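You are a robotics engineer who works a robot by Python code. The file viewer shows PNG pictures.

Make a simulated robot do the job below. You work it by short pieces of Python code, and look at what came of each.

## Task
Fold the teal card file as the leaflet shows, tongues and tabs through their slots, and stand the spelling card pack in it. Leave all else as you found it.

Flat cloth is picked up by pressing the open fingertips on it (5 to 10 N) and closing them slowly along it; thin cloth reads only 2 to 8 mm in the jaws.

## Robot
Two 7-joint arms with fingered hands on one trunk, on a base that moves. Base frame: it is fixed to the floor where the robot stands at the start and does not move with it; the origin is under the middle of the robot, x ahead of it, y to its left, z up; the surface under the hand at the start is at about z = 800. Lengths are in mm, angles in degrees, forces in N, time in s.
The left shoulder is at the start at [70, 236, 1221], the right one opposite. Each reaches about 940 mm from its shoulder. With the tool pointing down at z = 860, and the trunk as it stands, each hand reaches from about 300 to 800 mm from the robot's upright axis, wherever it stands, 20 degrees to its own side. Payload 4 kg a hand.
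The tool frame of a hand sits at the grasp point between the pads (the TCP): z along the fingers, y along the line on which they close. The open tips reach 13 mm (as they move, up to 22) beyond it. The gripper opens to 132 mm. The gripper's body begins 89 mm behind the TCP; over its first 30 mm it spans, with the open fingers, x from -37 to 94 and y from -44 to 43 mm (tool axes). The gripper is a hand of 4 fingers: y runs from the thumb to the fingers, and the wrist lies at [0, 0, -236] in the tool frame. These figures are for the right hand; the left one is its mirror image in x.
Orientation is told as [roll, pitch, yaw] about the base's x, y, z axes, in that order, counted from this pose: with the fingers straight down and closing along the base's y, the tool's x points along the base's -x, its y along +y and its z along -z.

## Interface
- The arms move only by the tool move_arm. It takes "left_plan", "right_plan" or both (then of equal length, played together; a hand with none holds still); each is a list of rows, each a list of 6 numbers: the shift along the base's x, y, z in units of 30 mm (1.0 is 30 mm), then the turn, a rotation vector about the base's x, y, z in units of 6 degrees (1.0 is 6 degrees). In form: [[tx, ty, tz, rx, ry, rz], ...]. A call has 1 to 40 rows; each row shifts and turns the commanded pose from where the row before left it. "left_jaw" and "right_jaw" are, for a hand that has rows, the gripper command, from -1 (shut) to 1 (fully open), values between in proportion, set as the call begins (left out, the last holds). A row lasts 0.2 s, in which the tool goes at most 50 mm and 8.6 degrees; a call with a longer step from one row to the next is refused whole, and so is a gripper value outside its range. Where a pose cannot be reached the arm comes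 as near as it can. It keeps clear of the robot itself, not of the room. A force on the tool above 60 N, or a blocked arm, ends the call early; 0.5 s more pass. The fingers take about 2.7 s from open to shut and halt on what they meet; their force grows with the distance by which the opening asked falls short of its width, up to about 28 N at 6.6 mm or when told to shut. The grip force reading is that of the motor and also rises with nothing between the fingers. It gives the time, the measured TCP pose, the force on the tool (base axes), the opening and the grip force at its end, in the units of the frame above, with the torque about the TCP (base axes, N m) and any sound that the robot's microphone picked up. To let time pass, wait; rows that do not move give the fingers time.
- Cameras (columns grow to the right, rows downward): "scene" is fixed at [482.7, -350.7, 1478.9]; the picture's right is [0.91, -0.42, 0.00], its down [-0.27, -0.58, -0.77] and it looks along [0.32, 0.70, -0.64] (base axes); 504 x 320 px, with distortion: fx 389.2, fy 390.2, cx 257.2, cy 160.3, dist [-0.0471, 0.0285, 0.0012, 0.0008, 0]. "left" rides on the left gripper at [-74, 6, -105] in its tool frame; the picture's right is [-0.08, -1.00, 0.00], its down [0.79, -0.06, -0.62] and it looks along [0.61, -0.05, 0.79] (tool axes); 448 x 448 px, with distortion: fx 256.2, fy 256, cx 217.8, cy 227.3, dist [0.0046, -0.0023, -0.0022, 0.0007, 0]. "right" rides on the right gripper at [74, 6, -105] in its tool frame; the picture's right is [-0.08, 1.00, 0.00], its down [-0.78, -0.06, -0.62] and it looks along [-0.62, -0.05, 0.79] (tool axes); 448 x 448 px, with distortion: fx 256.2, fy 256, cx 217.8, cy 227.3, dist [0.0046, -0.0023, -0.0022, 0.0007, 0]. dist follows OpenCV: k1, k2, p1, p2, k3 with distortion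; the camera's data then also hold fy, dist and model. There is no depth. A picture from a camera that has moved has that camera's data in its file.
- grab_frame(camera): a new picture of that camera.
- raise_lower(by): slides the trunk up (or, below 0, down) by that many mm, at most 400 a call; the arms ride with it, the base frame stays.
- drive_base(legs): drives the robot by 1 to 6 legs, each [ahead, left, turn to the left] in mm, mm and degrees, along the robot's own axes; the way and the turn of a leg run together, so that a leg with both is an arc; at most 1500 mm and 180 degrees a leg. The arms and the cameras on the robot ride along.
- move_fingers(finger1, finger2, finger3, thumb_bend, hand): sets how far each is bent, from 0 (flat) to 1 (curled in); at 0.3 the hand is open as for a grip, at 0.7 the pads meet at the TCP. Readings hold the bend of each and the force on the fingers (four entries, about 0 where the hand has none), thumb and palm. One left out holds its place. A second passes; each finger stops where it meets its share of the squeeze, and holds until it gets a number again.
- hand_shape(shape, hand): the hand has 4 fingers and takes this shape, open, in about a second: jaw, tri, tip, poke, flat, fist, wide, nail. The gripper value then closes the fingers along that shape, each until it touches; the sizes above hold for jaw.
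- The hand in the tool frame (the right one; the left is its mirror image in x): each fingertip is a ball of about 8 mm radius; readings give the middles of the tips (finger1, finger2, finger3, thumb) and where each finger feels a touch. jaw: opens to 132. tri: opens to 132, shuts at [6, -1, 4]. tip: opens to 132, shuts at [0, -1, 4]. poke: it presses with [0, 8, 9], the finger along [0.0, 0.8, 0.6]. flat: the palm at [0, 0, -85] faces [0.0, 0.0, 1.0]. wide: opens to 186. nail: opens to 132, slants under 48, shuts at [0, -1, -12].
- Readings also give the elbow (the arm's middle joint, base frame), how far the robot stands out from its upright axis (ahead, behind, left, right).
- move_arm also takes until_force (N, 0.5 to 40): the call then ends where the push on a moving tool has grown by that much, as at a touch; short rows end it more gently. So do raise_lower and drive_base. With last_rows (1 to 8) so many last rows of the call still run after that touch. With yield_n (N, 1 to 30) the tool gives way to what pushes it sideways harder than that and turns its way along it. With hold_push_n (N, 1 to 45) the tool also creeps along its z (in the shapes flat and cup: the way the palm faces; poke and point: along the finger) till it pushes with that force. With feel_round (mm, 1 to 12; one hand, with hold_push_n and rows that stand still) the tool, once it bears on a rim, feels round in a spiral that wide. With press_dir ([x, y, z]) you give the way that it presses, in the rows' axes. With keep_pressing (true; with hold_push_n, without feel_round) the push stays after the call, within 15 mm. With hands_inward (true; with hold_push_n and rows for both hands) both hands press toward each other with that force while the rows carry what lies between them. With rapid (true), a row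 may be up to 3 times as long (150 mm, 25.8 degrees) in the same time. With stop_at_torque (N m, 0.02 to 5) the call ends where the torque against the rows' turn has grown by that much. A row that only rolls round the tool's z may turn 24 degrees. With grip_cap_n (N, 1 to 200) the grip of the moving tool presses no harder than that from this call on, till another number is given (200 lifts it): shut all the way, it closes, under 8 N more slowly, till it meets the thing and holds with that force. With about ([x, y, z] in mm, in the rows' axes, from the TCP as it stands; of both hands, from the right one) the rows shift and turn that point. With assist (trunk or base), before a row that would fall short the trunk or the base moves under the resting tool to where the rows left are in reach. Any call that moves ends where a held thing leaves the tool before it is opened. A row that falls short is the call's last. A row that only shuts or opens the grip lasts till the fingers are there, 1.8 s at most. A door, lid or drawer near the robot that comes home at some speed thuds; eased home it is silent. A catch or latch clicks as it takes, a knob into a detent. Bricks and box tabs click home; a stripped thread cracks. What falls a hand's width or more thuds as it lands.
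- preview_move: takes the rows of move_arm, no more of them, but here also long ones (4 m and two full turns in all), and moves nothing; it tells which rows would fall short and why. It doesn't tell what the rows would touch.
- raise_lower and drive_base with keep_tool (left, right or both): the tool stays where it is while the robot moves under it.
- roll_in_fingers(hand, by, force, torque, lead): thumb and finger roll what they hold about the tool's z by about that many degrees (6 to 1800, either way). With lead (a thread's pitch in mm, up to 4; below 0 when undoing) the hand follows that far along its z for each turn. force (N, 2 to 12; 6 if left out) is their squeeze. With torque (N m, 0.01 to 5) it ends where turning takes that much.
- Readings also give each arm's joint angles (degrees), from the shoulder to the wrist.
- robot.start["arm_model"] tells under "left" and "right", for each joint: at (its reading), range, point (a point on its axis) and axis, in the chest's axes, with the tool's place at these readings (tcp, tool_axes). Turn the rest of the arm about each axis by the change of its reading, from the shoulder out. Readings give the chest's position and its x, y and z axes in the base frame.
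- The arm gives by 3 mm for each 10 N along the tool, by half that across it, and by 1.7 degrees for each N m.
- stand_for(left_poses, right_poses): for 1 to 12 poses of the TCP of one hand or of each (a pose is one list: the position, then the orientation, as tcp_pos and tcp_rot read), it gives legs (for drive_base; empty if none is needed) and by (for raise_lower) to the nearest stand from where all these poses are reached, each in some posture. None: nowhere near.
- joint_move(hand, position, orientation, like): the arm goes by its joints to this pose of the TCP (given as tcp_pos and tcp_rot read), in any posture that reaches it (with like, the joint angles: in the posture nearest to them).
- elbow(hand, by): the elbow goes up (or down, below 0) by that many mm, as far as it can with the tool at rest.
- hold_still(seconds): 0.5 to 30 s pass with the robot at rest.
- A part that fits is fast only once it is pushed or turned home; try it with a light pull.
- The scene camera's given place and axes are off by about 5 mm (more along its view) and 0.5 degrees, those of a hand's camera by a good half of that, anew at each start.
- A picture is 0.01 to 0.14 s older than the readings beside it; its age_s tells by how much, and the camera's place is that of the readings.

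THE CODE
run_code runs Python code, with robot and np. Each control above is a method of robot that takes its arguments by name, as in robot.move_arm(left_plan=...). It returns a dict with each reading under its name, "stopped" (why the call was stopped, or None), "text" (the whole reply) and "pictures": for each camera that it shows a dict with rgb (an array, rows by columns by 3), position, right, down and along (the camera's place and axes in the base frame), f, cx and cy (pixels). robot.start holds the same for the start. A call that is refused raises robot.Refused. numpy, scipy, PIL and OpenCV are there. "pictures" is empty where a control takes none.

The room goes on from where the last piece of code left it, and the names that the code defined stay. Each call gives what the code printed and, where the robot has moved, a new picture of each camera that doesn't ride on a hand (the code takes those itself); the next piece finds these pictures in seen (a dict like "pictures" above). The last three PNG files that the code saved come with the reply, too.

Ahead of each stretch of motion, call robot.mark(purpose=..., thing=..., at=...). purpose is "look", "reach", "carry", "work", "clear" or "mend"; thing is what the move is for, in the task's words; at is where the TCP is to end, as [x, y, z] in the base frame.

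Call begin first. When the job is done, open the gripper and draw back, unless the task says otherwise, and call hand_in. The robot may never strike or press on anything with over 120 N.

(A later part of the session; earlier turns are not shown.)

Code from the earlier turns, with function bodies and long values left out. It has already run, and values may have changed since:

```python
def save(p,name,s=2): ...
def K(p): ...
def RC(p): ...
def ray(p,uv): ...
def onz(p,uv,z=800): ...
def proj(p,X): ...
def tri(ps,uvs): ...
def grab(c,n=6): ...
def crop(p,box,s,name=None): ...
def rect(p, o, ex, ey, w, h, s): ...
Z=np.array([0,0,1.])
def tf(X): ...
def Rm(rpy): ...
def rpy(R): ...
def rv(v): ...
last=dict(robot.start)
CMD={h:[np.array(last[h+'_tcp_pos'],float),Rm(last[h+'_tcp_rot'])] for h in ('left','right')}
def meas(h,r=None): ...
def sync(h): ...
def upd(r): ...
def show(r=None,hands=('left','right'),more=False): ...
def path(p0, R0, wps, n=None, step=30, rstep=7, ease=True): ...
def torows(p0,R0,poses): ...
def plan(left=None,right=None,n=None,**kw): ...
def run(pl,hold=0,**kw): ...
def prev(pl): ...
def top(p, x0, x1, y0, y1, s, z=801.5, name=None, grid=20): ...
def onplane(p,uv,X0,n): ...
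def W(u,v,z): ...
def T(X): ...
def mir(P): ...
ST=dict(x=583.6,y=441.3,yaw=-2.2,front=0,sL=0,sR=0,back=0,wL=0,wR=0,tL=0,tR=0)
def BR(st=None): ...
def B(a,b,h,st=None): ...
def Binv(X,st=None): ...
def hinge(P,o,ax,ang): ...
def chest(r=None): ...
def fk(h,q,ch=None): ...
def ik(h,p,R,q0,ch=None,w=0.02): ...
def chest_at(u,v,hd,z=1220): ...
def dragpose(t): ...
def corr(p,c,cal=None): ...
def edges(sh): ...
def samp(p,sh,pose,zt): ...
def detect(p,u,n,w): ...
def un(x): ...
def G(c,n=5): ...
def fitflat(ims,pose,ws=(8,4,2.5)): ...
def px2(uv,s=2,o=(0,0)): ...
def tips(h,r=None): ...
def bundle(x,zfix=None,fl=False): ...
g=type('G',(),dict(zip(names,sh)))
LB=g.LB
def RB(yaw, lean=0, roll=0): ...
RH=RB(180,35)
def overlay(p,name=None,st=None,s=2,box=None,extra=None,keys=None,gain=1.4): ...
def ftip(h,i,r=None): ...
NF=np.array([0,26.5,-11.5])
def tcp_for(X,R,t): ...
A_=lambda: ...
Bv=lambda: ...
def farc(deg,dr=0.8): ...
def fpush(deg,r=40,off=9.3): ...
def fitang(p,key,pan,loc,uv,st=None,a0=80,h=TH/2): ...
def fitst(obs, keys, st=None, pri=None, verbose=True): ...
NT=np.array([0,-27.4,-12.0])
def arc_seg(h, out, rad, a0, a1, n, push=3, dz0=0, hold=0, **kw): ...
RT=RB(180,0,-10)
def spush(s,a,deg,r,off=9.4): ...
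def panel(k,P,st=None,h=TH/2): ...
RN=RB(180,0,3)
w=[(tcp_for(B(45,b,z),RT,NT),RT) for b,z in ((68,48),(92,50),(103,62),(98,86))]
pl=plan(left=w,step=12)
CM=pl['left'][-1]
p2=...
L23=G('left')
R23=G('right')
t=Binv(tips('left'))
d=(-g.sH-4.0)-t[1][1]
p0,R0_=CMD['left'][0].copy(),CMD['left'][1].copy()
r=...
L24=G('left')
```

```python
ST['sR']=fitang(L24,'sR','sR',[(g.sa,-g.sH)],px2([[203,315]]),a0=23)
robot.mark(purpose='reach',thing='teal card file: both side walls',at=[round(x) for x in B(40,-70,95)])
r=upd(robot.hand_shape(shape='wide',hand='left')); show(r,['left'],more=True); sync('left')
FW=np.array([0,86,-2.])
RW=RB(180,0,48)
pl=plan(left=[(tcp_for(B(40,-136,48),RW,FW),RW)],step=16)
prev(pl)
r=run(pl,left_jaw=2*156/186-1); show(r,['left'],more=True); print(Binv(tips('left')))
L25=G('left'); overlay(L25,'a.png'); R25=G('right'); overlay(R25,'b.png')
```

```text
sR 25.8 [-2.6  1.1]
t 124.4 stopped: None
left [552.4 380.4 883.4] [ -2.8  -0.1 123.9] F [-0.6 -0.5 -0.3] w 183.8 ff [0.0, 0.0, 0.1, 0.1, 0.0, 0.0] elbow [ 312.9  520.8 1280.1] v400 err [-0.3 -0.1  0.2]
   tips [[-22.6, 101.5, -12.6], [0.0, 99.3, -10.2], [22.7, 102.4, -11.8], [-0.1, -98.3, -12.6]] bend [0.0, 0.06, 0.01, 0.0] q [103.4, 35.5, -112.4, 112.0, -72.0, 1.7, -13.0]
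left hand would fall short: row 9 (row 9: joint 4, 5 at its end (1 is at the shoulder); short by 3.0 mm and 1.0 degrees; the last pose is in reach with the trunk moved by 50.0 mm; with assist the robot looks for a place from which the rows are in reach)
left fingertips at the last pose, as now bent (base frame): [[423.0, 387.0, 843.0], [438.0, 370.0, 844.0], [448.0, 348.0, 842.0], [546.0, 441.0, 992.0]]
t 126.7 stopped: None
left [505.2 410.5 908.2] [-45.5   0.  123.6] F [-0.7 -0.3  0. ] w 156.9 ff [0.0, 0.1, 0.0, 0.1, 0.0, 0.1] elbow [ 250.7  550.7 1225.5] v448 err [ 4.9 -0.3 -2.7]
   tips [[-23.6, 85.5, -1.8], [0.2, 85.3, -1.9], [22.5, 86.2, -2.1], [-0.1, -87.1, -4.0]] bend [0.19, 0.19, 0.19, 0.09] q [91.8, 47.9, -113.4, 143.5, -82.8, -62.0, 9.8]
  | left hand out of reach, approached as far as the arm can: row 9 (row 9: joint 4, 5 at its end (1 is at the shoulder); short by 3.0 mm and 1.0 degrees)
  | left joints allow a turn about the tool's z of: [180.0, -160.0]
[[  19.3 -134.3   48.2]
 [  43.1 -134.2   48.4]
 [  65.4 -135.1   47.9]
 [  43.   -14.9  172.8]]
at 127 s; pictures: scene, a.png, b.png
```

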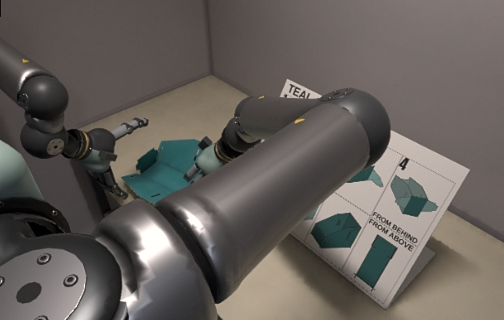

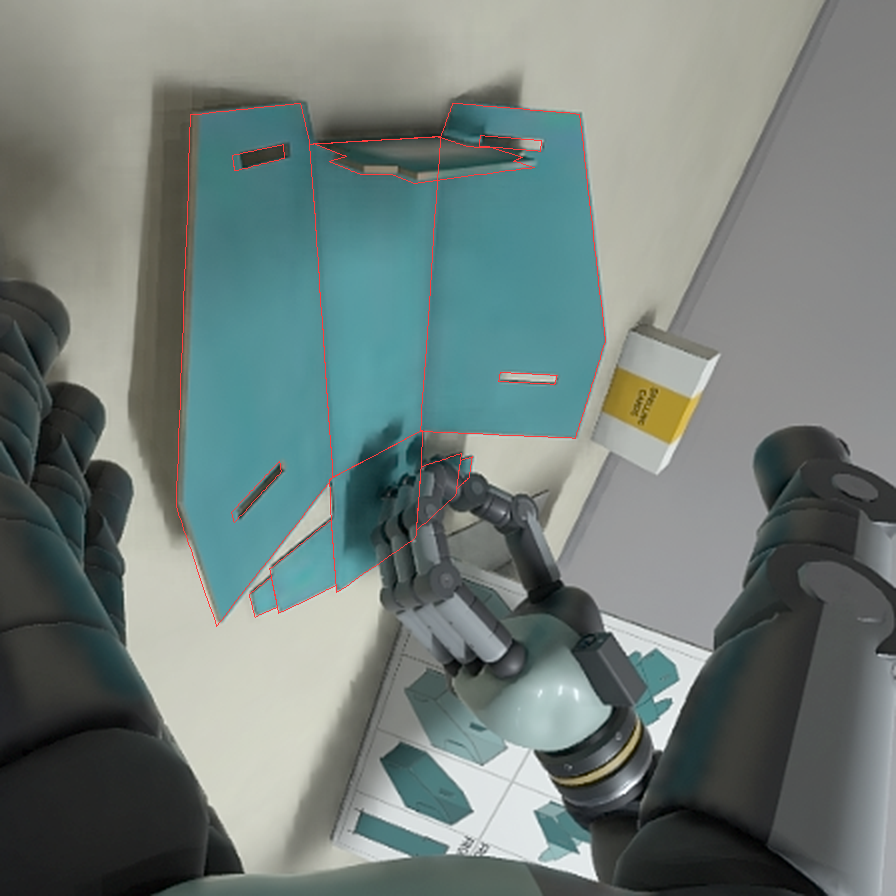

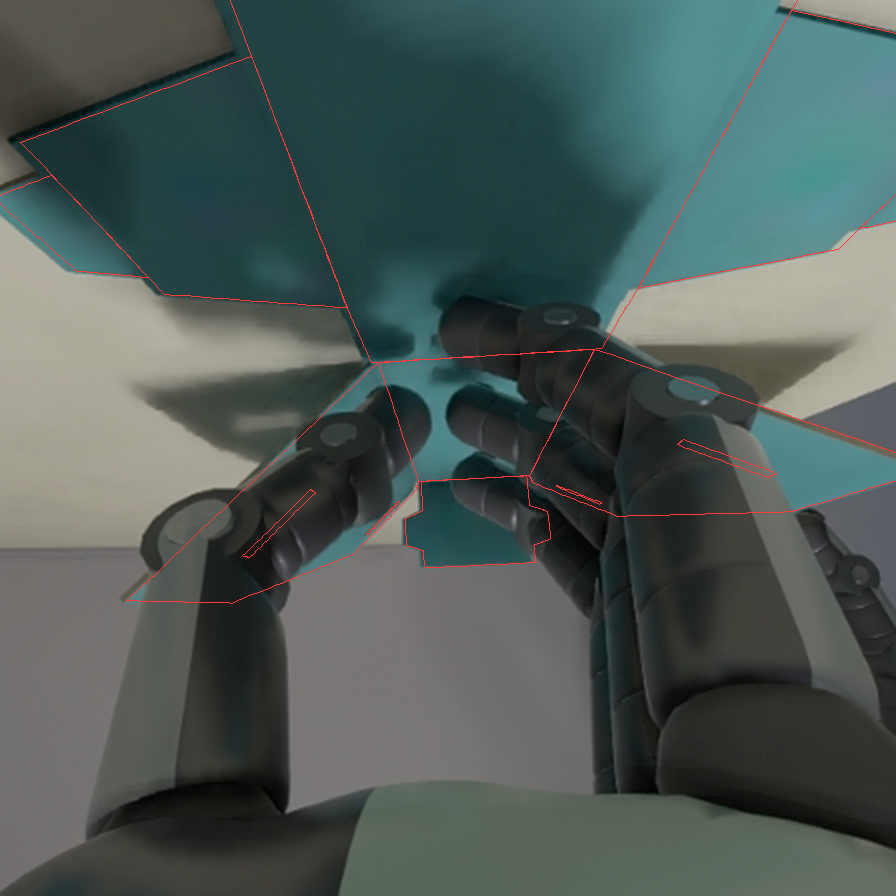

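```python
FW=np.array([0,85.6,-1.9]); TW=np.array([0,-87.1,-4.0])
w=[(tcp_for(B(42,b,z),RB(180,0,ro),FW),RB(180,0,ro)) for b,z,ro in ((-128,33,44),(-117,33,44),(-105,46,42),(-90,56,38),(-72,64,30),(-59,70,18),(-56,75,4),(-58,77,-9))]
pl=plan(left=w[:4],step=7,rstep=4); prev(pl)
robot.mark(purpose='work',thing='teal card file: fold the side walls up onto the tongues',at=[round(x) for x in w[-1][0]])
r=run(pl); show(r,more=True); print(Binv(tips('left')))
L26=G('left'); overlay(L26,'a.png',st=dict(ST,sR=52))
```

```text
every row is in reach
left fingertips at the last pose, as now bent (base frame): [[480.0, 419.0, 856.0], [493.0, 400.0, 856.0], [506.0, 381.0, 856.0], [609.0, 477.0, 958.0]]
t 129.9 stopped: None
left [551.5 440.9 904.7] [-35.7  -0.1 123.7] F [-0.1  0.2  0.2] w 156.9 ff [0.0, 0.0, 0.7, 0.0, 0.0, 0.1] elbow [ 229.6  554.2 1246.9] v457 err [ 3.8  0.9 -2.8]
   tips [[-23.6, 85.5, -1.8], [0.2, 85.3, -1.9], [22.5, 86.2, -2.1], [-0.1, -87.1, -4.0]] bend [0.19, 0.19, 0.19, 0.09] q [95.8, 51.3, -110.2, 130.6, -67.2, -42.3, -14.5]
right [645.6 355.8 830. ] [ -0.5 -35.3 124.8] F [ 1.2 -1.1 20.5] w 2.5 ff [21.3, 0.0, 0.0, 0.0, 0.0, 0.1] elbow [ 731.4  -54.2 1216.7] v-275 err [3.  2.6 1.3]
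   tips [[23.1, 10.3, 4.4], [-0.1, 9.5, 4.6], [-22.9, 10.8, 4.9], [0.3, -11.1, 4.6]] bend [0.69, 0.69, 0.69, 0.69] q [89.9, 14.3, -118.5, 81.9, -28.1, 16.3, -18.0]
  | left joints allow a turn about the tool's z of: [160.0, -190.0]
[[ 19.7 -88.2  56. ]
 [ 43.5 -88.1  56.2]
 [ 65.8 -88.9  55.8]
 [ 43.3  50.7 158.5]]
at 130 s; pictures: scene, a.png
```

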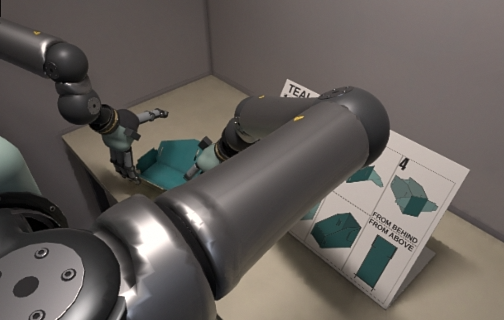

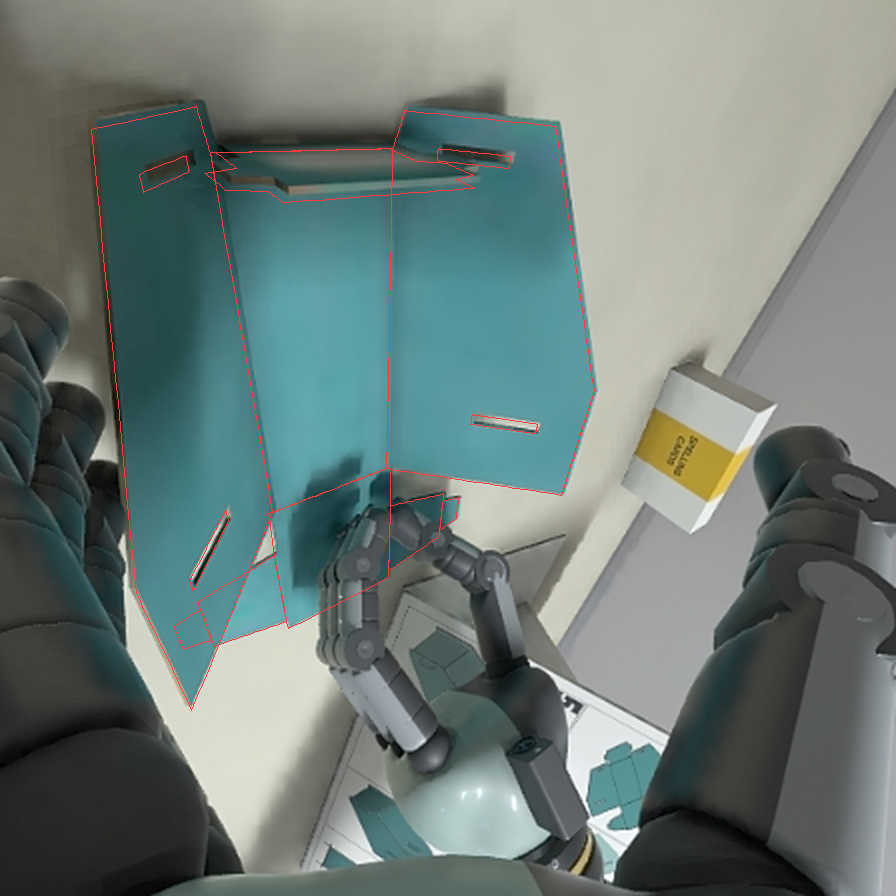

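```python
sync('left')
pl=plan(left=w[4:],step=6,rstep=3.2)
r=run(pl,until_force=4.5); show(r,more=True); print(Binv(tips('left')))
L27=G('left'); overlay(L27,'a.png',s=3,st=dict(ST,sR=85))
```

```text
t 134.2 stopped: None
left [587.8 466.3 861.3] [  9.3   0.1 123.5] F [-0.9 -1.3  0.2] w 157.0 ff [0.1, 0.1, 0.6, 0.0, 0.0, 0.0] elbow [ 360.1  498.9 1273.1] v365 err [ 0.5 -0.1 -0.7]
   tips [[-23.6, 85.5, -1.8], [0.2, 85.3, -1.9], [22.5, 86.2, -2.1], [-0.1, -87.1, -4.0]] bend [0.19, 0.19, 0.19, 0.09] q [100.4, 27.3, -120.4, 78.9, -72.2, 21.1, -38.2]
right [645.7 355.9 830. ] [ -0.5 -35.3 124.8] F [-0.6 -0.6 18.6] w 2.5 ff [19.5, 0.0, 0.1, 0.0, 0.0, 0.0] elbow [ 732.5  -54.7 1217.2] v-276 err [3.1 2.7 1.3]
   tips [[23.1, 10.3, 4.4], [-0.1, 9.5, 4.6], [-22.9, 10.8, 4.9], [0.3, -11.1, 4.6]] bend [0.69, 0.69, 0.69, 0.69] q [90.2, 14.5, -118.3, 82.4, -28.3, 16.2, -17.8]
  | left joints allow a turn about the tool's z of: [140.0, -210.0]
[[ 18.5 -57.4  76.6]
 [ 42.3 -57.3  76.7]
 [ 64.6 -58.2  77. ]
 [ 42.6 113.2  50.9]]
at 134 s; pictures: scene, a.png
```

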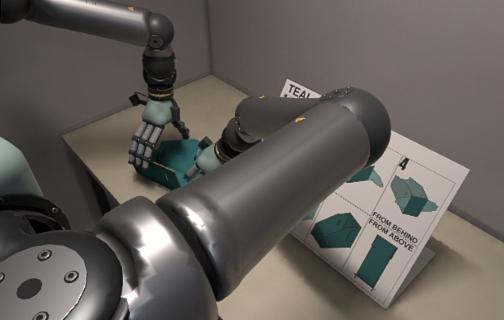

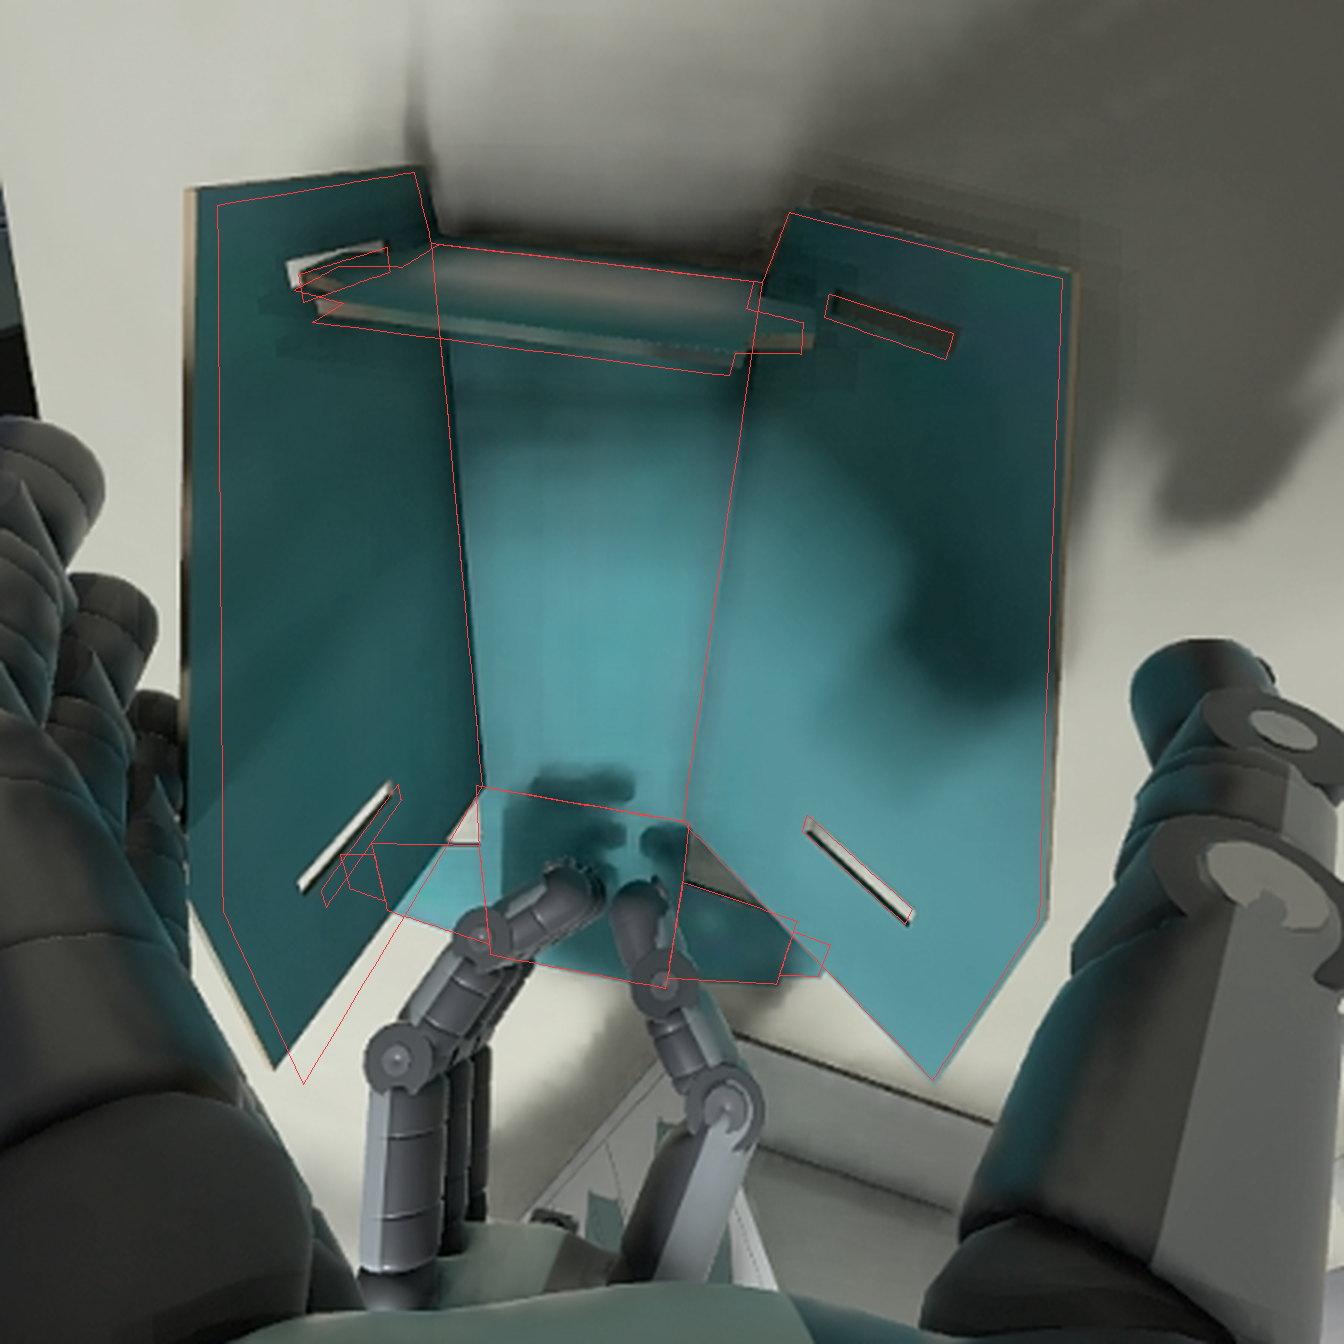

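```python
ST.update(x=ST['x']+0.4*Bv()[0],y=ST['y']+0.4*Bv()[1])
w=[(tcp_for(B(42,b,z),RB(180,0,ro),TW),RB(180,0,ro)) for b,z,ro in ((104,46,-9),(97,50,-7),(91,56,-4.5),(86,62,-2))]
r=run(plan(left=w,step=6,rstep=3),until_force=5); show(r,['left']); print(Binv(tips('left')))
if not r['stopped']:
    p0=CMD['left'][0].copy()
    r=run({'left':[(p0+Z*z,RB(180,0,ro)) for z,ro in ((3,-1.5),(6,-1),(8,-.5),(8,0))]},left_jaw=2*120/186-1,grip_cap_n=8); show(r,more=True); print(Binv(tips('left')))
L28=G('left'); overlay(L28,'a.png',s=3,st=dict(ST,sR=73,sL=73))
```

```text
t 136.0 stopped: None
left [566.1 449.4 862.7] [  2.1   0.3 123.4] F [-0.9  0.6 -0.1] w 156.7 ff [0.0, 0.0, 0.3, 0.0, 0.3, 0.0] elbow [ 317.   524.1 1278.1] v402 err [ 1.3 -2.   1.4]
  | left joints allow a turn about the tool's z of: [150.0, -200.0]
[[ 20.3 -86.5  67.2]
 [ 44.1 -86.4  67.4]
 [ 67.4 -87.7  67.9]
 [ 45.   86.7  62.9]]
t 137.2 stopped: None
left [564.3 449.3 870.1] [ -0.2   0.4 123.7] F [-0.4 -0.1  1.3] w 140.5 ff [0.0, 0.5, 0.4, 0.1, 0.7, 0.0] elbow [ 308.   527.4 1281.9] v408 err [-0.5 -2.1  0.8]
   tips [[-22.4, 73.3, 5.3], [0.1, 76.3, 3.9], [22.9, 82.0, 0.7], [-0.3, -77.2, 3.0]] bend [0.31, 0.28, 0.23, 0.27] q [102.5, 36.9, -117.5, 98.3, -68.6, 7.1, -28.0]
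right [645.7 355.9 830. ] [ -0.4 -35.3 124.8] F [-0.6 -0.4 21.1] w 2.5 ff [20.6, 0.0, 0.0, 0.0, 0.1, 0.0] elbow [ 732.5  -54.7 1217.2] v-276 err [3.1 2.7 1.3]
   tips [[23.1, 10.3, 4.4], [-0.1, 9.5, 4.6], [-22.9, 10.8, 4.9], [0.3, -11.1, 4.6]] bend [0.69, 0.69, 0.69, 0.69] q [90.2, 14.5, -118.3, 82.3, -28.3, 16.3, -17.9]
  | left joints allow a turn about the tool's z of: [150.0, -200.0]
[[ 21.1 -76.1  64.1]
 [ 43.6 -79.1  65.6]
 [ 66.4 -84.8  69. ]
 [ 43.2  74.4  67.1]]
at 138 s; pictures: scene, a.png
```

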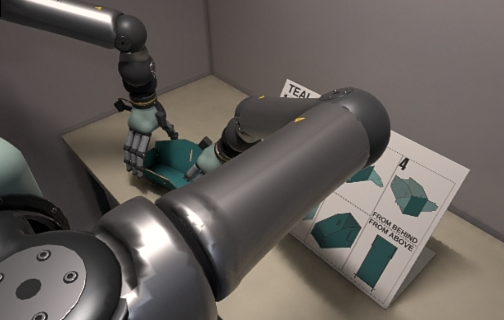

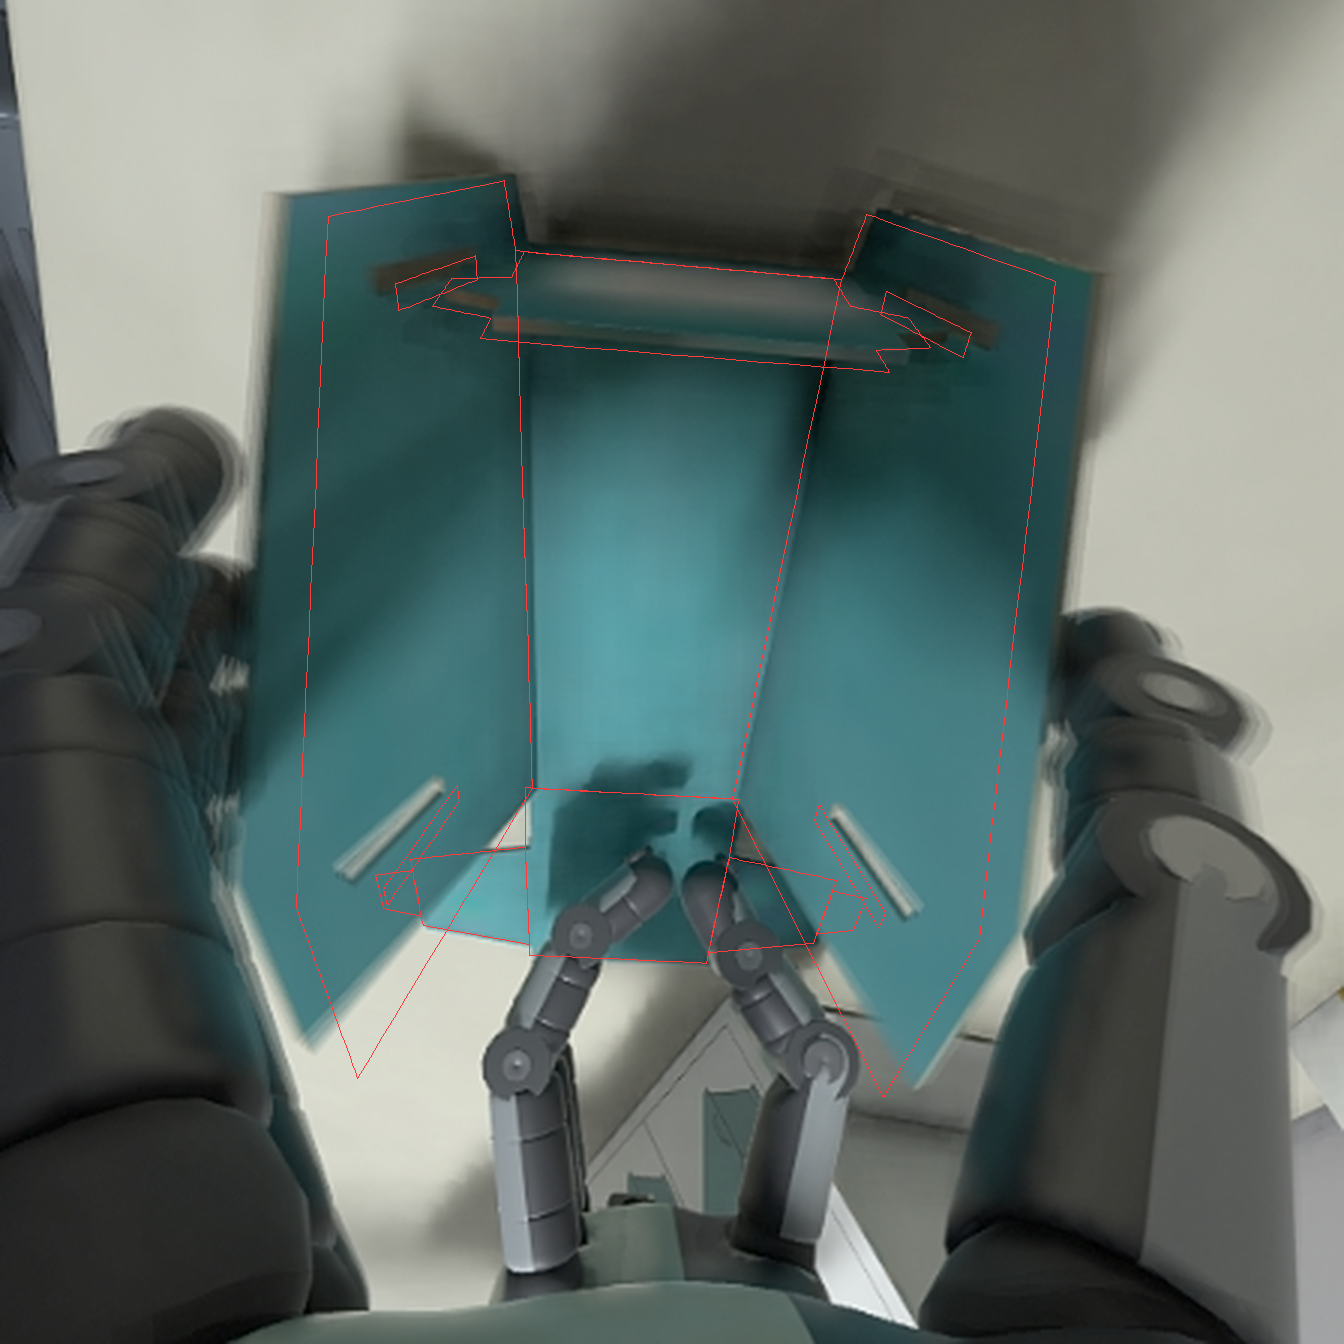

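```python
p0=CMD['left'][0].copy(); R0_=CMD['left'][1].copy()
r=run({'left':[(p0-Z*z+Bv()*1.5*z/16,R0_) for z in (0,0,0,2,4,6,8,10,12,14,16,16)]},left_jaw=2*76/186-1,grip_cap_n=8); show(r,more=True); print(Binv(tips('left')))
r=upd(robot.hold_still(seconds=0.6)); show(r,['left'],more=True)
L28=G('left'); overlay(L28,'a.png',s=3,st=dict(ST,sR=86,sL=86),keys=['base'])
```

```text
t 141.2 stopped: None
left [567.  449.8 853.4] [ -0.1   0.4 123.8] F [-0.5  0.3  0.5] w 79.7 ff [1.1, 0.1, 0.0, 0.1, 1.0, 0.0] elbow [ 316.   525.  1277.3] v403 err [ 0.9 -2.5  0.1]
   tips [[-23.9, 45.3, 5.7], [0.2, 46.1, 5.3], [23.1, 50.6, 6.0], [-0.2, -46.1, 4.8]] bend [0.48, 0.47, 0.45, 0.47] q [100.8, 35.9, -118.9, 96.8, -66.4, 6.2, -28.3]
right [645.6 355.7 830.1] [ -0.5 -35.3 124.8] F [ 0.5 -0.3 17.7] w 2.6 ff [18.4, 0.0, 0.0, 0.0, 0.0, 0.0] elbow [ 732.   -56.7 1217.7] v-278 err [3.  2.5 1.4]
   tips [[23.3, 10.1, 5.1], [-0.1, 9.5, 4.6], [-22.9, 10.8, 4.9], [0.3, -11.1, 4.6]] bend [0.69, 0.69, 0.69, 0.69] q [89.8, 14.4, -118.4, 82.1, -28.1, 16.1, -18.1]
  | left joints allow a turn about the tool's z of: [150.0, -200.0]
[[ 20.8 -45.6  47.2]
 [ 44.9 -46.4  47.7]
 [ 67.8 -50.8  47.2]
 [ 44.3  45.8  48.4]]
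t 141.9 stopped: None
left [567.4 450.  853.3] [ -0.1   0.4 123.8] F [ 0.2  1.8 -0.2] w 63.9 ff [1.0, 0.5, 0.0, 0.0, 1.9, 0.1] elbow [ 316.   525.  1277.3] v403 err [ 1.3 -2.3 -0. ]
   tips [[-22.8, 37.9, 4.6], [0.1, 39.6, 4.4], [23.2, 43.1, 4.7], [-0.1, -41.4, 3.0]] bend [0.52, 0.51, 0.49, 0.51] q [100.8, 35.9, -118.9, 96.8, -66.3, 6.1, -28.3]
at 142 s; pictures: scene, a.png
```

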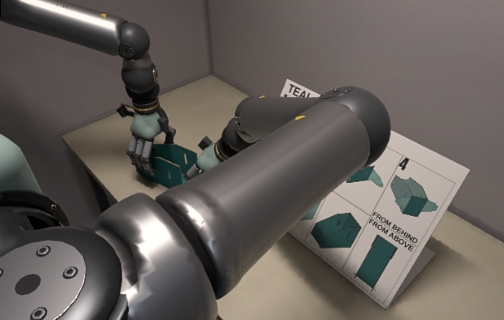

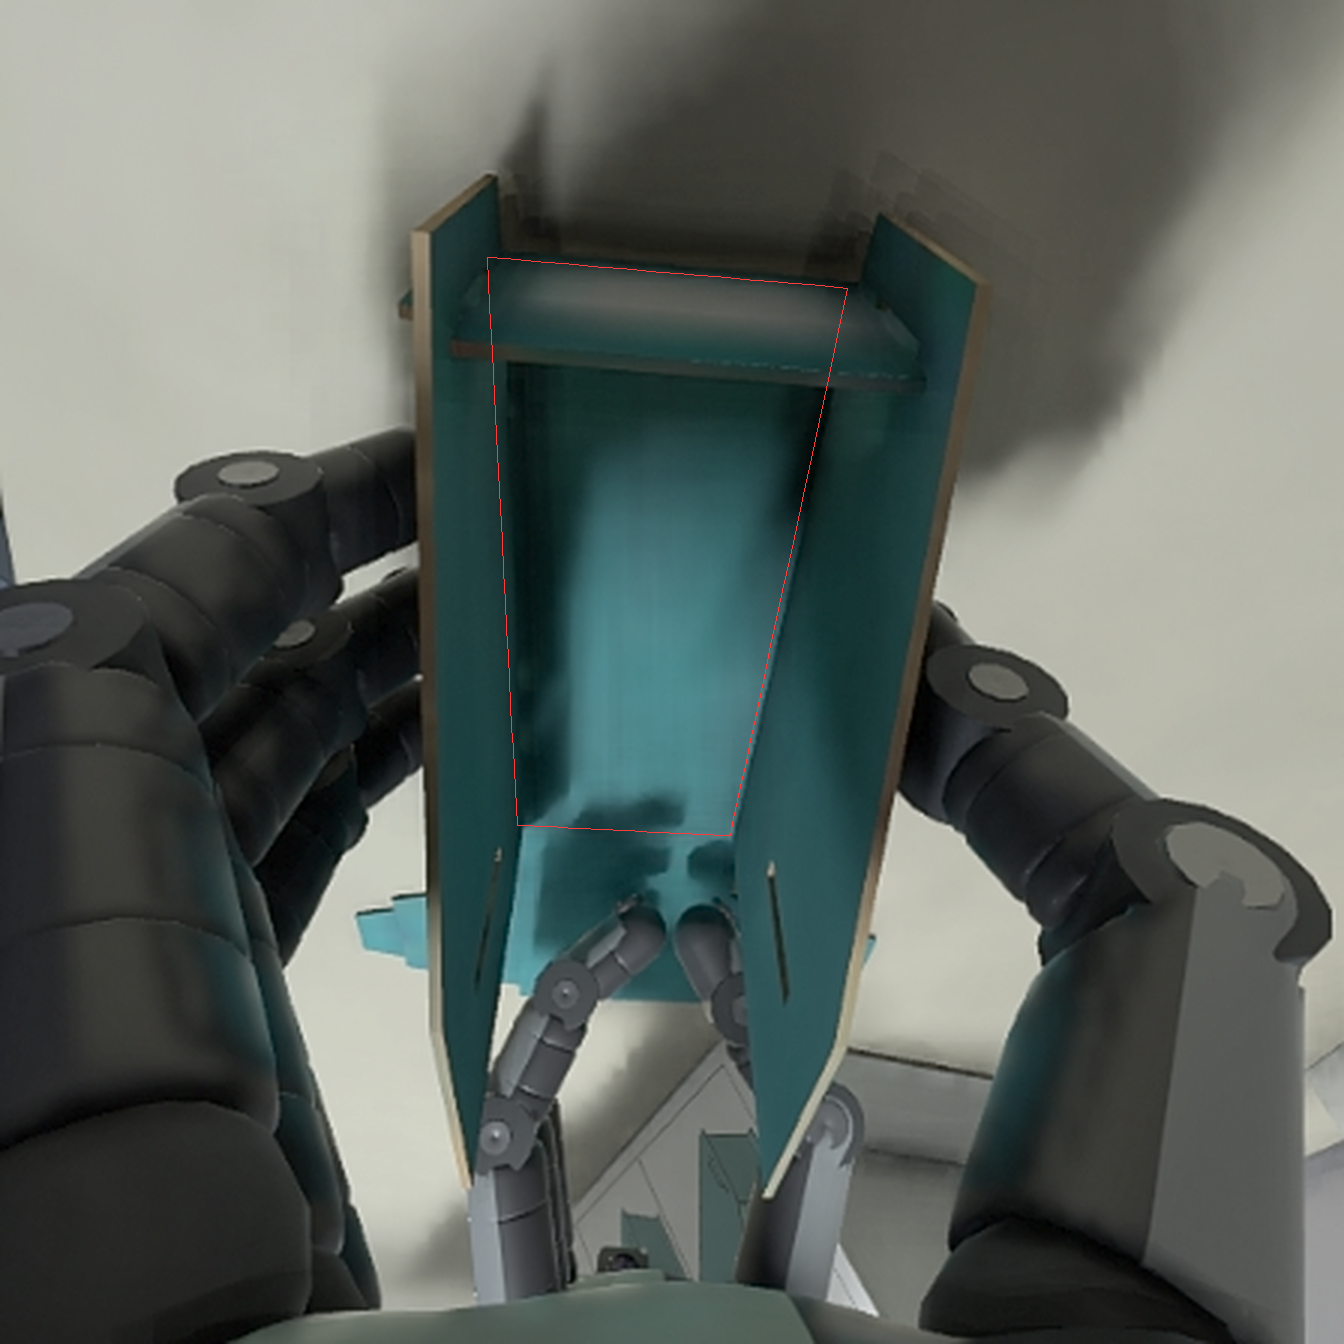

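```python
robot.mark(purpose='work',thing='teal card file: hold the side walls',at=[round(x) for x in CMD['left'][0]])
r=run({'left':[tuple(CMD['left'])]*4},left_jaw=-0.55,grip_cap_n=16); show(r,more=True)
ST.update(sL=91,sR=91,front=91)
sync('left'); sync('right'); CMD['right'][0]=CMD['right'][0]-Z*5
pv=CMD['left'][0].copy(); Rz=rv([0,0,-13]); STo=dict(ST)
o=pv+Rz@(B(0,0,0)-pv); ST.update(x=o[0],y=o[1],yaw=ST['yaw']-13)
RS=RB(180)
tgt=B(213,58,48)
pr=path(*CMD['right'],[(CMD['right'][0]+Z*30+A_()*10,RH),(tgt,RS)],n=12)
pll=[(pv,rv([0,0,-13*k])@CMD['left'][1]) for k in (0,0,0,0.03,.12,.28,.47,.66,.83,.94,1,1)]
robot.mark(purpose='reach',thing='teal card file: far tab',at=[round(x) for x in tgt])
pl={'left':pll,'right':pr}; prev(pl)
r=run(pl); show(r,more=True)
r=run({'left':[tuple(CMD['left'])]*4},hold_push_n=8,keep_pressing=True); show(r,['left'])
r=upd(robot.hand_shape(shape='nail',hand='right')); show(r)
L29=G('left'); overlay(L29,'a.png'); R29=G('right'); overlay(R29,'b.png')
```

```text
t 143.1 stopped: None
left [567.4 450.  853.2] [  0.1   0.3 123.9] F [ 1.7  1.4 -0.5] w 59.1 ff [6.3, 5.7, 2.8, 0.0, 16.4, 0.0] elbow [ 313.6  521.  1276.2] v400 err [ 1.3 -2.3 -0.1]
   tips [[-23.0, 36.8, 4.2], [-0.1, 37.2, 5.3], [22.4, 38.0, 5.8], [-0.2, -39.2, 2.3]] bend [0.52, 0.52, 0.52, 0.52] q [100.8, 35.9, -118.9, 96.7, -66.4, 6.1, -28.2]
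right [645.7 355.9 830. ] [ -0.5 -35.3 124.8] F [-0.1  0.  19.1] w 2.7 ff [18.9, 0.1, 0.1, 0.1, 0.0, 0.0] elbow [ 732.   -56.7 1217.7] v-278 err [3.1 2.7 1.3]
   tips [[23.1, 10.1, 5.0], [-0.1, 9.5, 4.6], [-22.9, 10.8, 4.9], [0.3, -11.1, 4.6]] bend [0.69, 0.69, 0.69, 0.69] q [89.8, 14.4, -118.4, 82.1, -28.1, 16.1, -18.1]
  | left joints allow a turn about the tool's z of: [150.0, -200.0]
every row is in reach
left fingertips at the last pose, as now bent (base frame): [[525.0, 459.0, 848.0], [533.0, 438.0, 848.0], [540.0, 416.0, 848.0], [604.0, 465.0, 850.0]]
right fingertips at the last pose, as now bent (base frame): [[680.0, 285.0, 837.0], [672.0, 307.0, 837.0], [664.0, 329.0, 837.0], [692.0, 314.0, 838.0]]
t 146.6 stopped: None
left [568.1 451.1 853.6] [  0.4   0.  110.7] F [ 0.5  0.2 -0.5] w 59.1 ff [6.4, 5.8, 2.9, 0.0, 15.1, 0.1] elbow [ 316.1  523.3 1279.8] v402 err [0.7 1.1 0.4]
   tips [[-23.3, 38.0, 5.3], [-0.1, 38.3, 5.1], [23.2, 38.5, 5.2], [-0.2, -39.2, 2.3]] bend [0.52, 0.52, 0.51, 0.52] q [101.8, 35.3, -120.3, 96.9, -65.8, 6.9, -40.8]
right [682.7 312.8 841.9] [ -0.3  -0.1 110.6] F [ 0.2 -0.2  0. ] w 2.7 ff [0.0, 0.0, 0.0, 0.1, 0.1, 0.1] elbow [ 667.7   46.1 1276.1] v-160 err [ 1.7 -0.1 -6.4]
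   tips [[23.1, 10.1, 5.0], [-0.1, 9.5, 4.6], [-22.9, 10.8, 4.9], [0.3, -11.1, 4.6]] bend [0.69, 0.69, 0.69, 0.69] q [99.7, -5.1, -123.3, 71.3, -59.8, 19.1, 0.3]
  | left joints allow a turn about the tool's z of: [140.0, -220.0]
  | right joints allow a turn about the tool's z of: [180.0, -190.0]
t 147.6 stopped: None
left [567.9 451.4 852.2] [  0.4   0.  110.8] F [0.4 0.4 7.4] w 58.8 ff [6.7, 6.0, 3.1, 0.0, 16.2, 0.0] elbow [ 314.8  523.7 1280.8] v402 err [0. 0. 0.]
  | left joints allow a turn about the tool's z of: [140.0, -220.0]
t 148.5 stopped: None
left [567.9 451.4 852.2] [  0.4   0.  110.8] F [-0.2  1.1  7.2] w 58.8 ff [6.6, 6.1, 3.0, 0.0, 16.0, 0.0] elbow [ 315.8  520.3 1280.4] v399 err [0. 0. 0.]
right [682.4 312.6 842. ] [ -0.3  -0.1 110.6] F [0.3 0.1 0.3] w 132.2 ff [0.0, 0.0, 0.0, 0.0, 0.0, 0.0] elbow [ 667.7   46.1 1276.1] v-160 err [ 1.4 -0.3 -6.3]
at 149 s; pictures: scene, a.png, b.png
```

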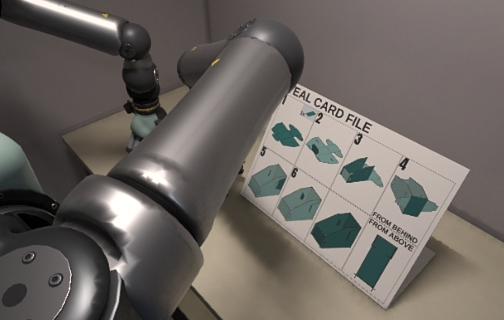

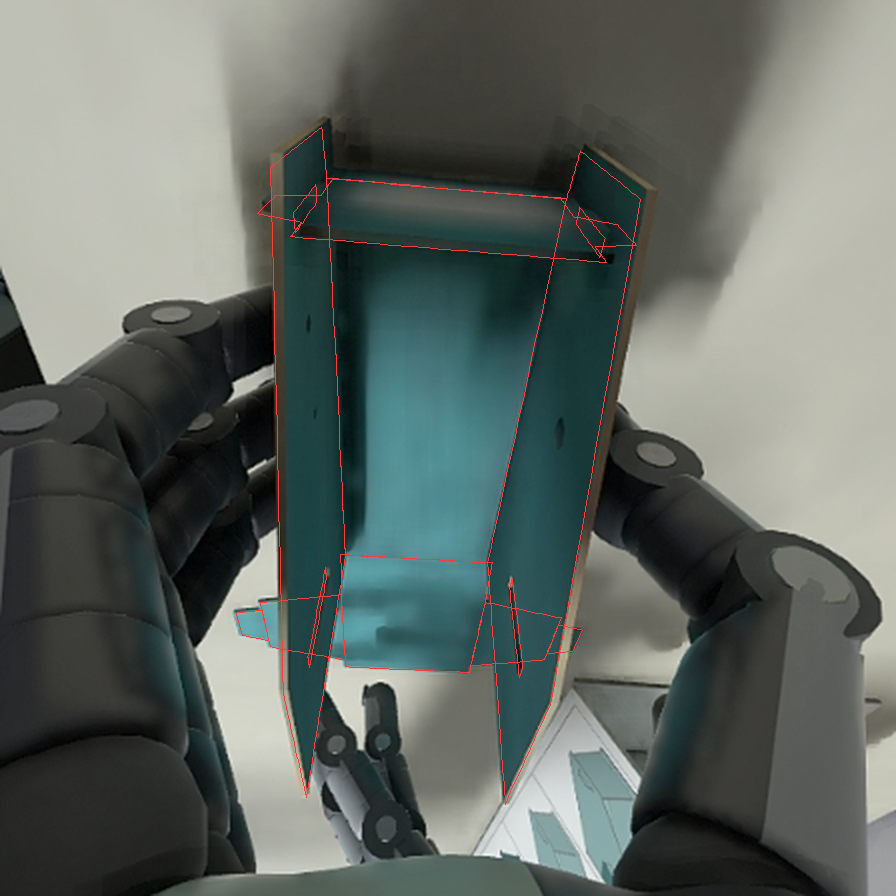

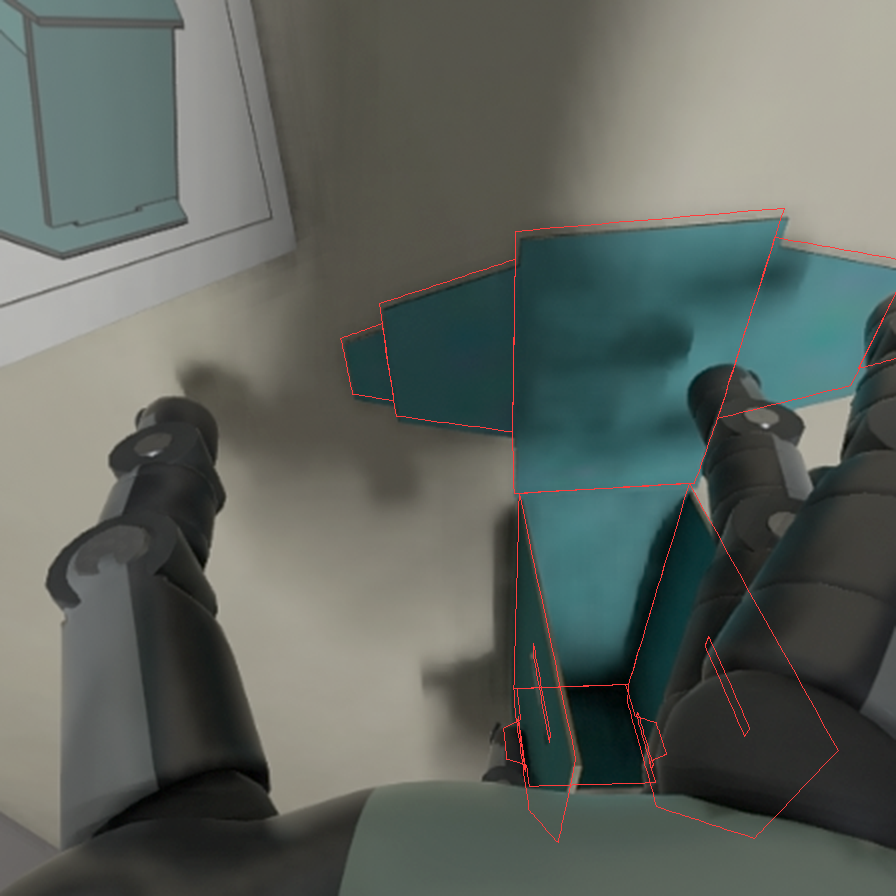

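```python
sync('right')
crop(R29,(160,95,448,260),5,'a.png')
q=R29
obs=[(q,'back',(g.bH,g.bw,1.8),px2([520,241])),(q,'back',(g.bH,-g.bw,1.8),px2([788,219])),(q,'wL',(g.w2,g.wW,1.8),px2([383,311])),(q,'wL',(g.w1,g.wW,1.8),px2([398,421])),(q,'tL',(g.ta2,g.taW,1.8),px2([343,342])),(q,'tL',(g.ta1,g.taW,1.8),px2([354,397])),(q,'wL',(g.w0,g.bw,1.8),px2([514,437])),(q,'back',(LB,g.bw-1,1.8),px2([515,495])),(q,'sL',(LB,g.sH,.9),px2([578,766])),
(L29,'sL',(LB,g.sH,.9),px2([507,803])),(L29,'sR',(LB,-g.sH,.9),px2([306,797])),(L29,'sR',(-g.so,-g.sb2,.9),px2([276,153])),(L29,'sL',(-g.so,g.sb2,.9),px2([654,189])),(L29,'sL',(-g.so,g.sb1,.9),px2([586,145])),(L29,'sR',(-g.so,-g.sb1,.9),px2([328,118])),(L29,'tR',(g.ta1,-g.taW,1.8),px2([234,611])),(L29,'back',(g.bH,-g.bw,1.8),px2([344,666]))]
s=fitst(obs,['x','y','yaw','back','sL','sR','tilt']); print(ST)
overlay(R29,'b.png',st=s,box=(160,95,448,260),s=5)
```

```text
{'x': 552.0, 'y': 493.9, 'yaw': -69.8, 'back': 0.3, 'sL': 91.0, 'sR': 90.9, 'tilt': 0.0} res [ 0.  -1.2 -0.1 -0.4 -0.4 -0.7 -0.  -0.1  0.2  0.7  0.3  0.9 -0.   0.1 -0.2  1.6 -1.2 -2.4 -0.5 -0.4 -0.6 -1.2  0.6 -0.3 -0.8  0.3  0.9 -0.5 -0.6 -0.4 -0.3
  0.3 -0.3  0.5]
{'x': np.float64(551.4916678914909), 'y': np.float64(491.67865640124705), 'yaw': np.float64(-69.31225158296449), 'front': 91, 'sL': 91, 'sR': 91, 'back': 0, 'wL': 0, 'wR': 0, 'tL': 0, 'tR': 0, 'tilt': 0}
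at 149 s; pictures: a.png, b.png
```

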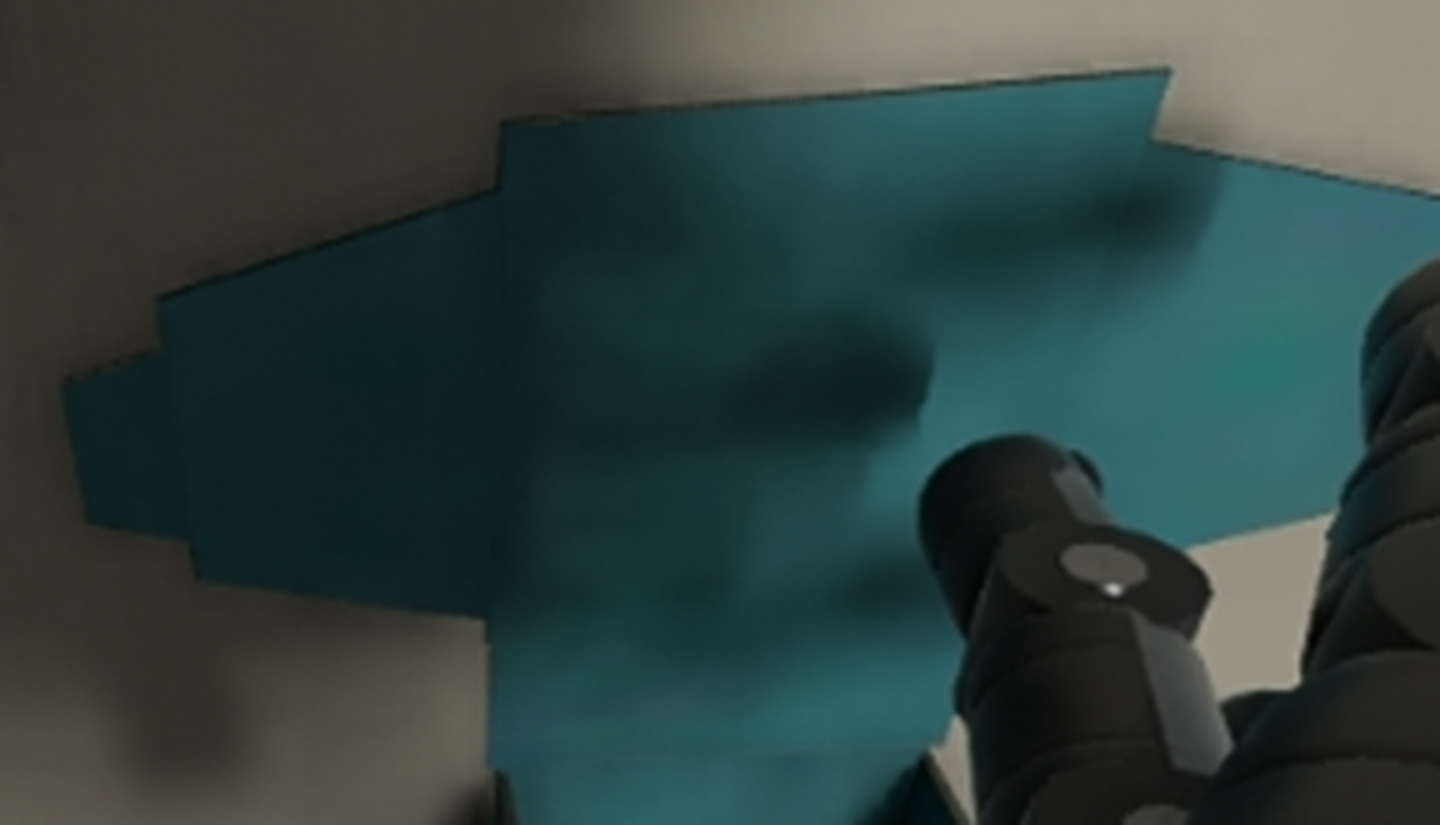

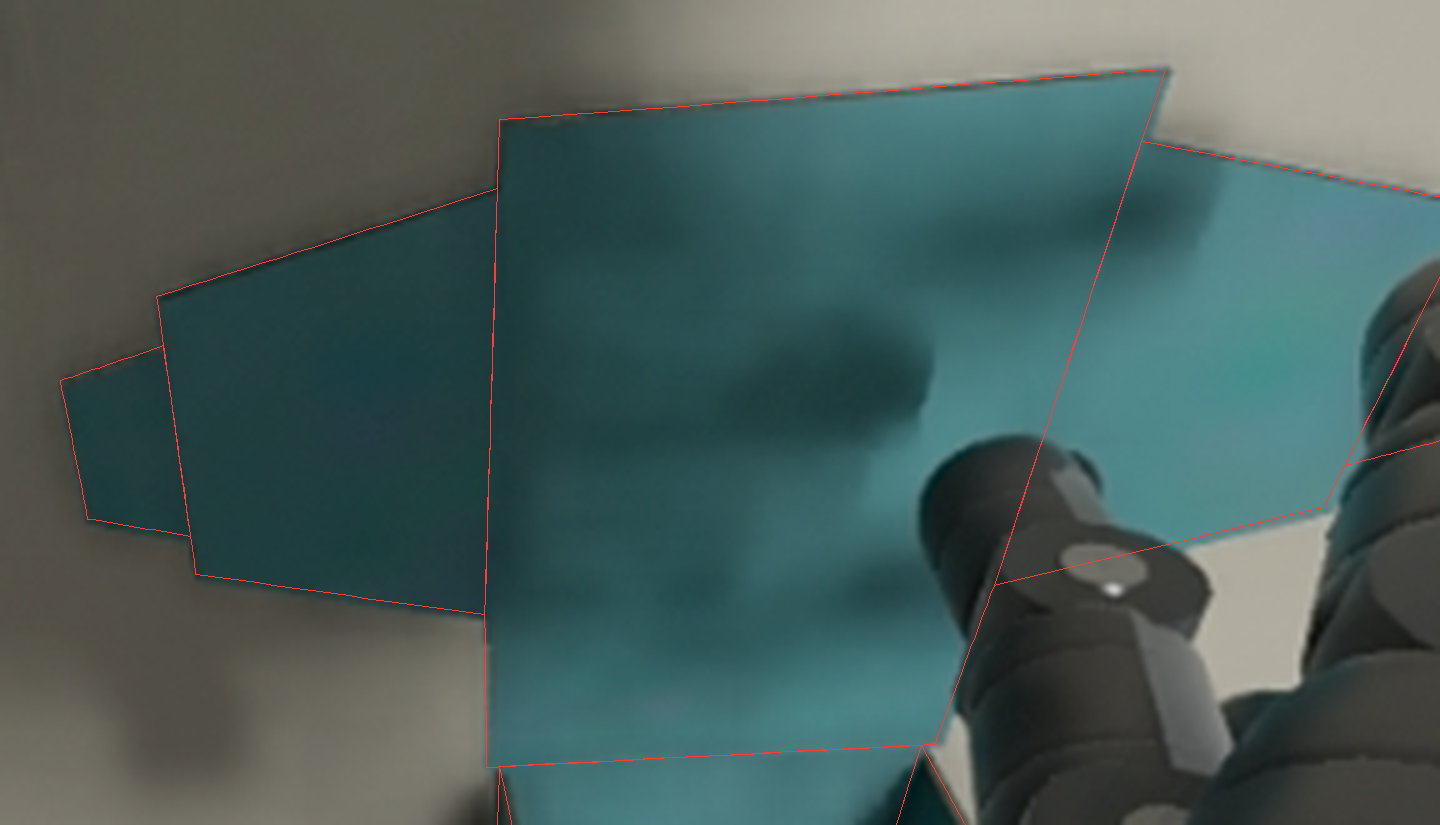

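```python
ST.update(s); ST.update(back=0,tilt=0)
RT=RB(180,0,-2.6); AT=(g.ta1+g.ta2)/2
pt=tcp_for(B(AT,98.5,10),RT,NT)
robot.mark(purpose='reach',thing='teal card file: far tab',at=[round(x) for x in pt])
r=run(plan(right=[(pt+Z*21,RT)],n=10),hold=2,right_jaw=2*36/132-1); show(r,['right'],more=True)
r=run(plan(right=[(pt+Z*3,RT)],n=5),hold=1); show(r,['right'],more=True); print(Binv(tips('right')))
R30=G('right'); overlay(R30,'a.png',box=(100,130,340,310),s=5,gain=1.8,extra=tips('right'))
```

```text
t 151.3 stopped: None
right [688.6 320.5 821.4] [  2.9   0.2 109.8] F [ 0.3 -0.4 -0.1] w 36.6 ff [0.1, 0.0, 0.1, 0.1, 0.0, 0.0] elbow [ 658.    59.2 1254.6] v-145 err [-2.3  0.   0.8]
   tips [[23.3, 103.4, -12.6], [0.0, 26.2, -10.5], [-22.7, 101.4, -11.5], [0.4, -29.1, -12.4]] bend [0.01, 0.64, 0.01, 0.46] q [96.2, -8.2, -125.7, 61.9, -59.6, 24.6, -3.6]
  | right joints allow a turn about the tool's z of: [190.0, -180.0]
t 152.6 stopped: None
right [689.2 318.9 803.7] [  2.9   0.2 109.8] F [-0.5 -0.2  0.8] w 36.6 ff [0.1, 0.1, 0.0, 0.0, 0.0, 0.1] elbow [ 660.    63.8 1239.8] v-141 err [-1.7 -1.6  1.1]
   tips [[23.3, 103.4, -12.6], [0.0, 26.2, -10.5], [-22.7, 101.4, -11.5], [-0.1, -28.0, -11.7]] bend [0.01, 0.64, 0.01, 0.47] q [94.0, -8.5, -125.5, 60.1, -59.9, 23.3, -4.8]
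  | right joints allow a turn about the tool's z of: [190.0, -180.0]
[[234.2 -34.3  21.3]
 [211.4  42.8  15.2]
 [188.2 -32.1  19.9]
 [211.7  97.   13.7]]
at 153 s; pictures: scene, a.png
```

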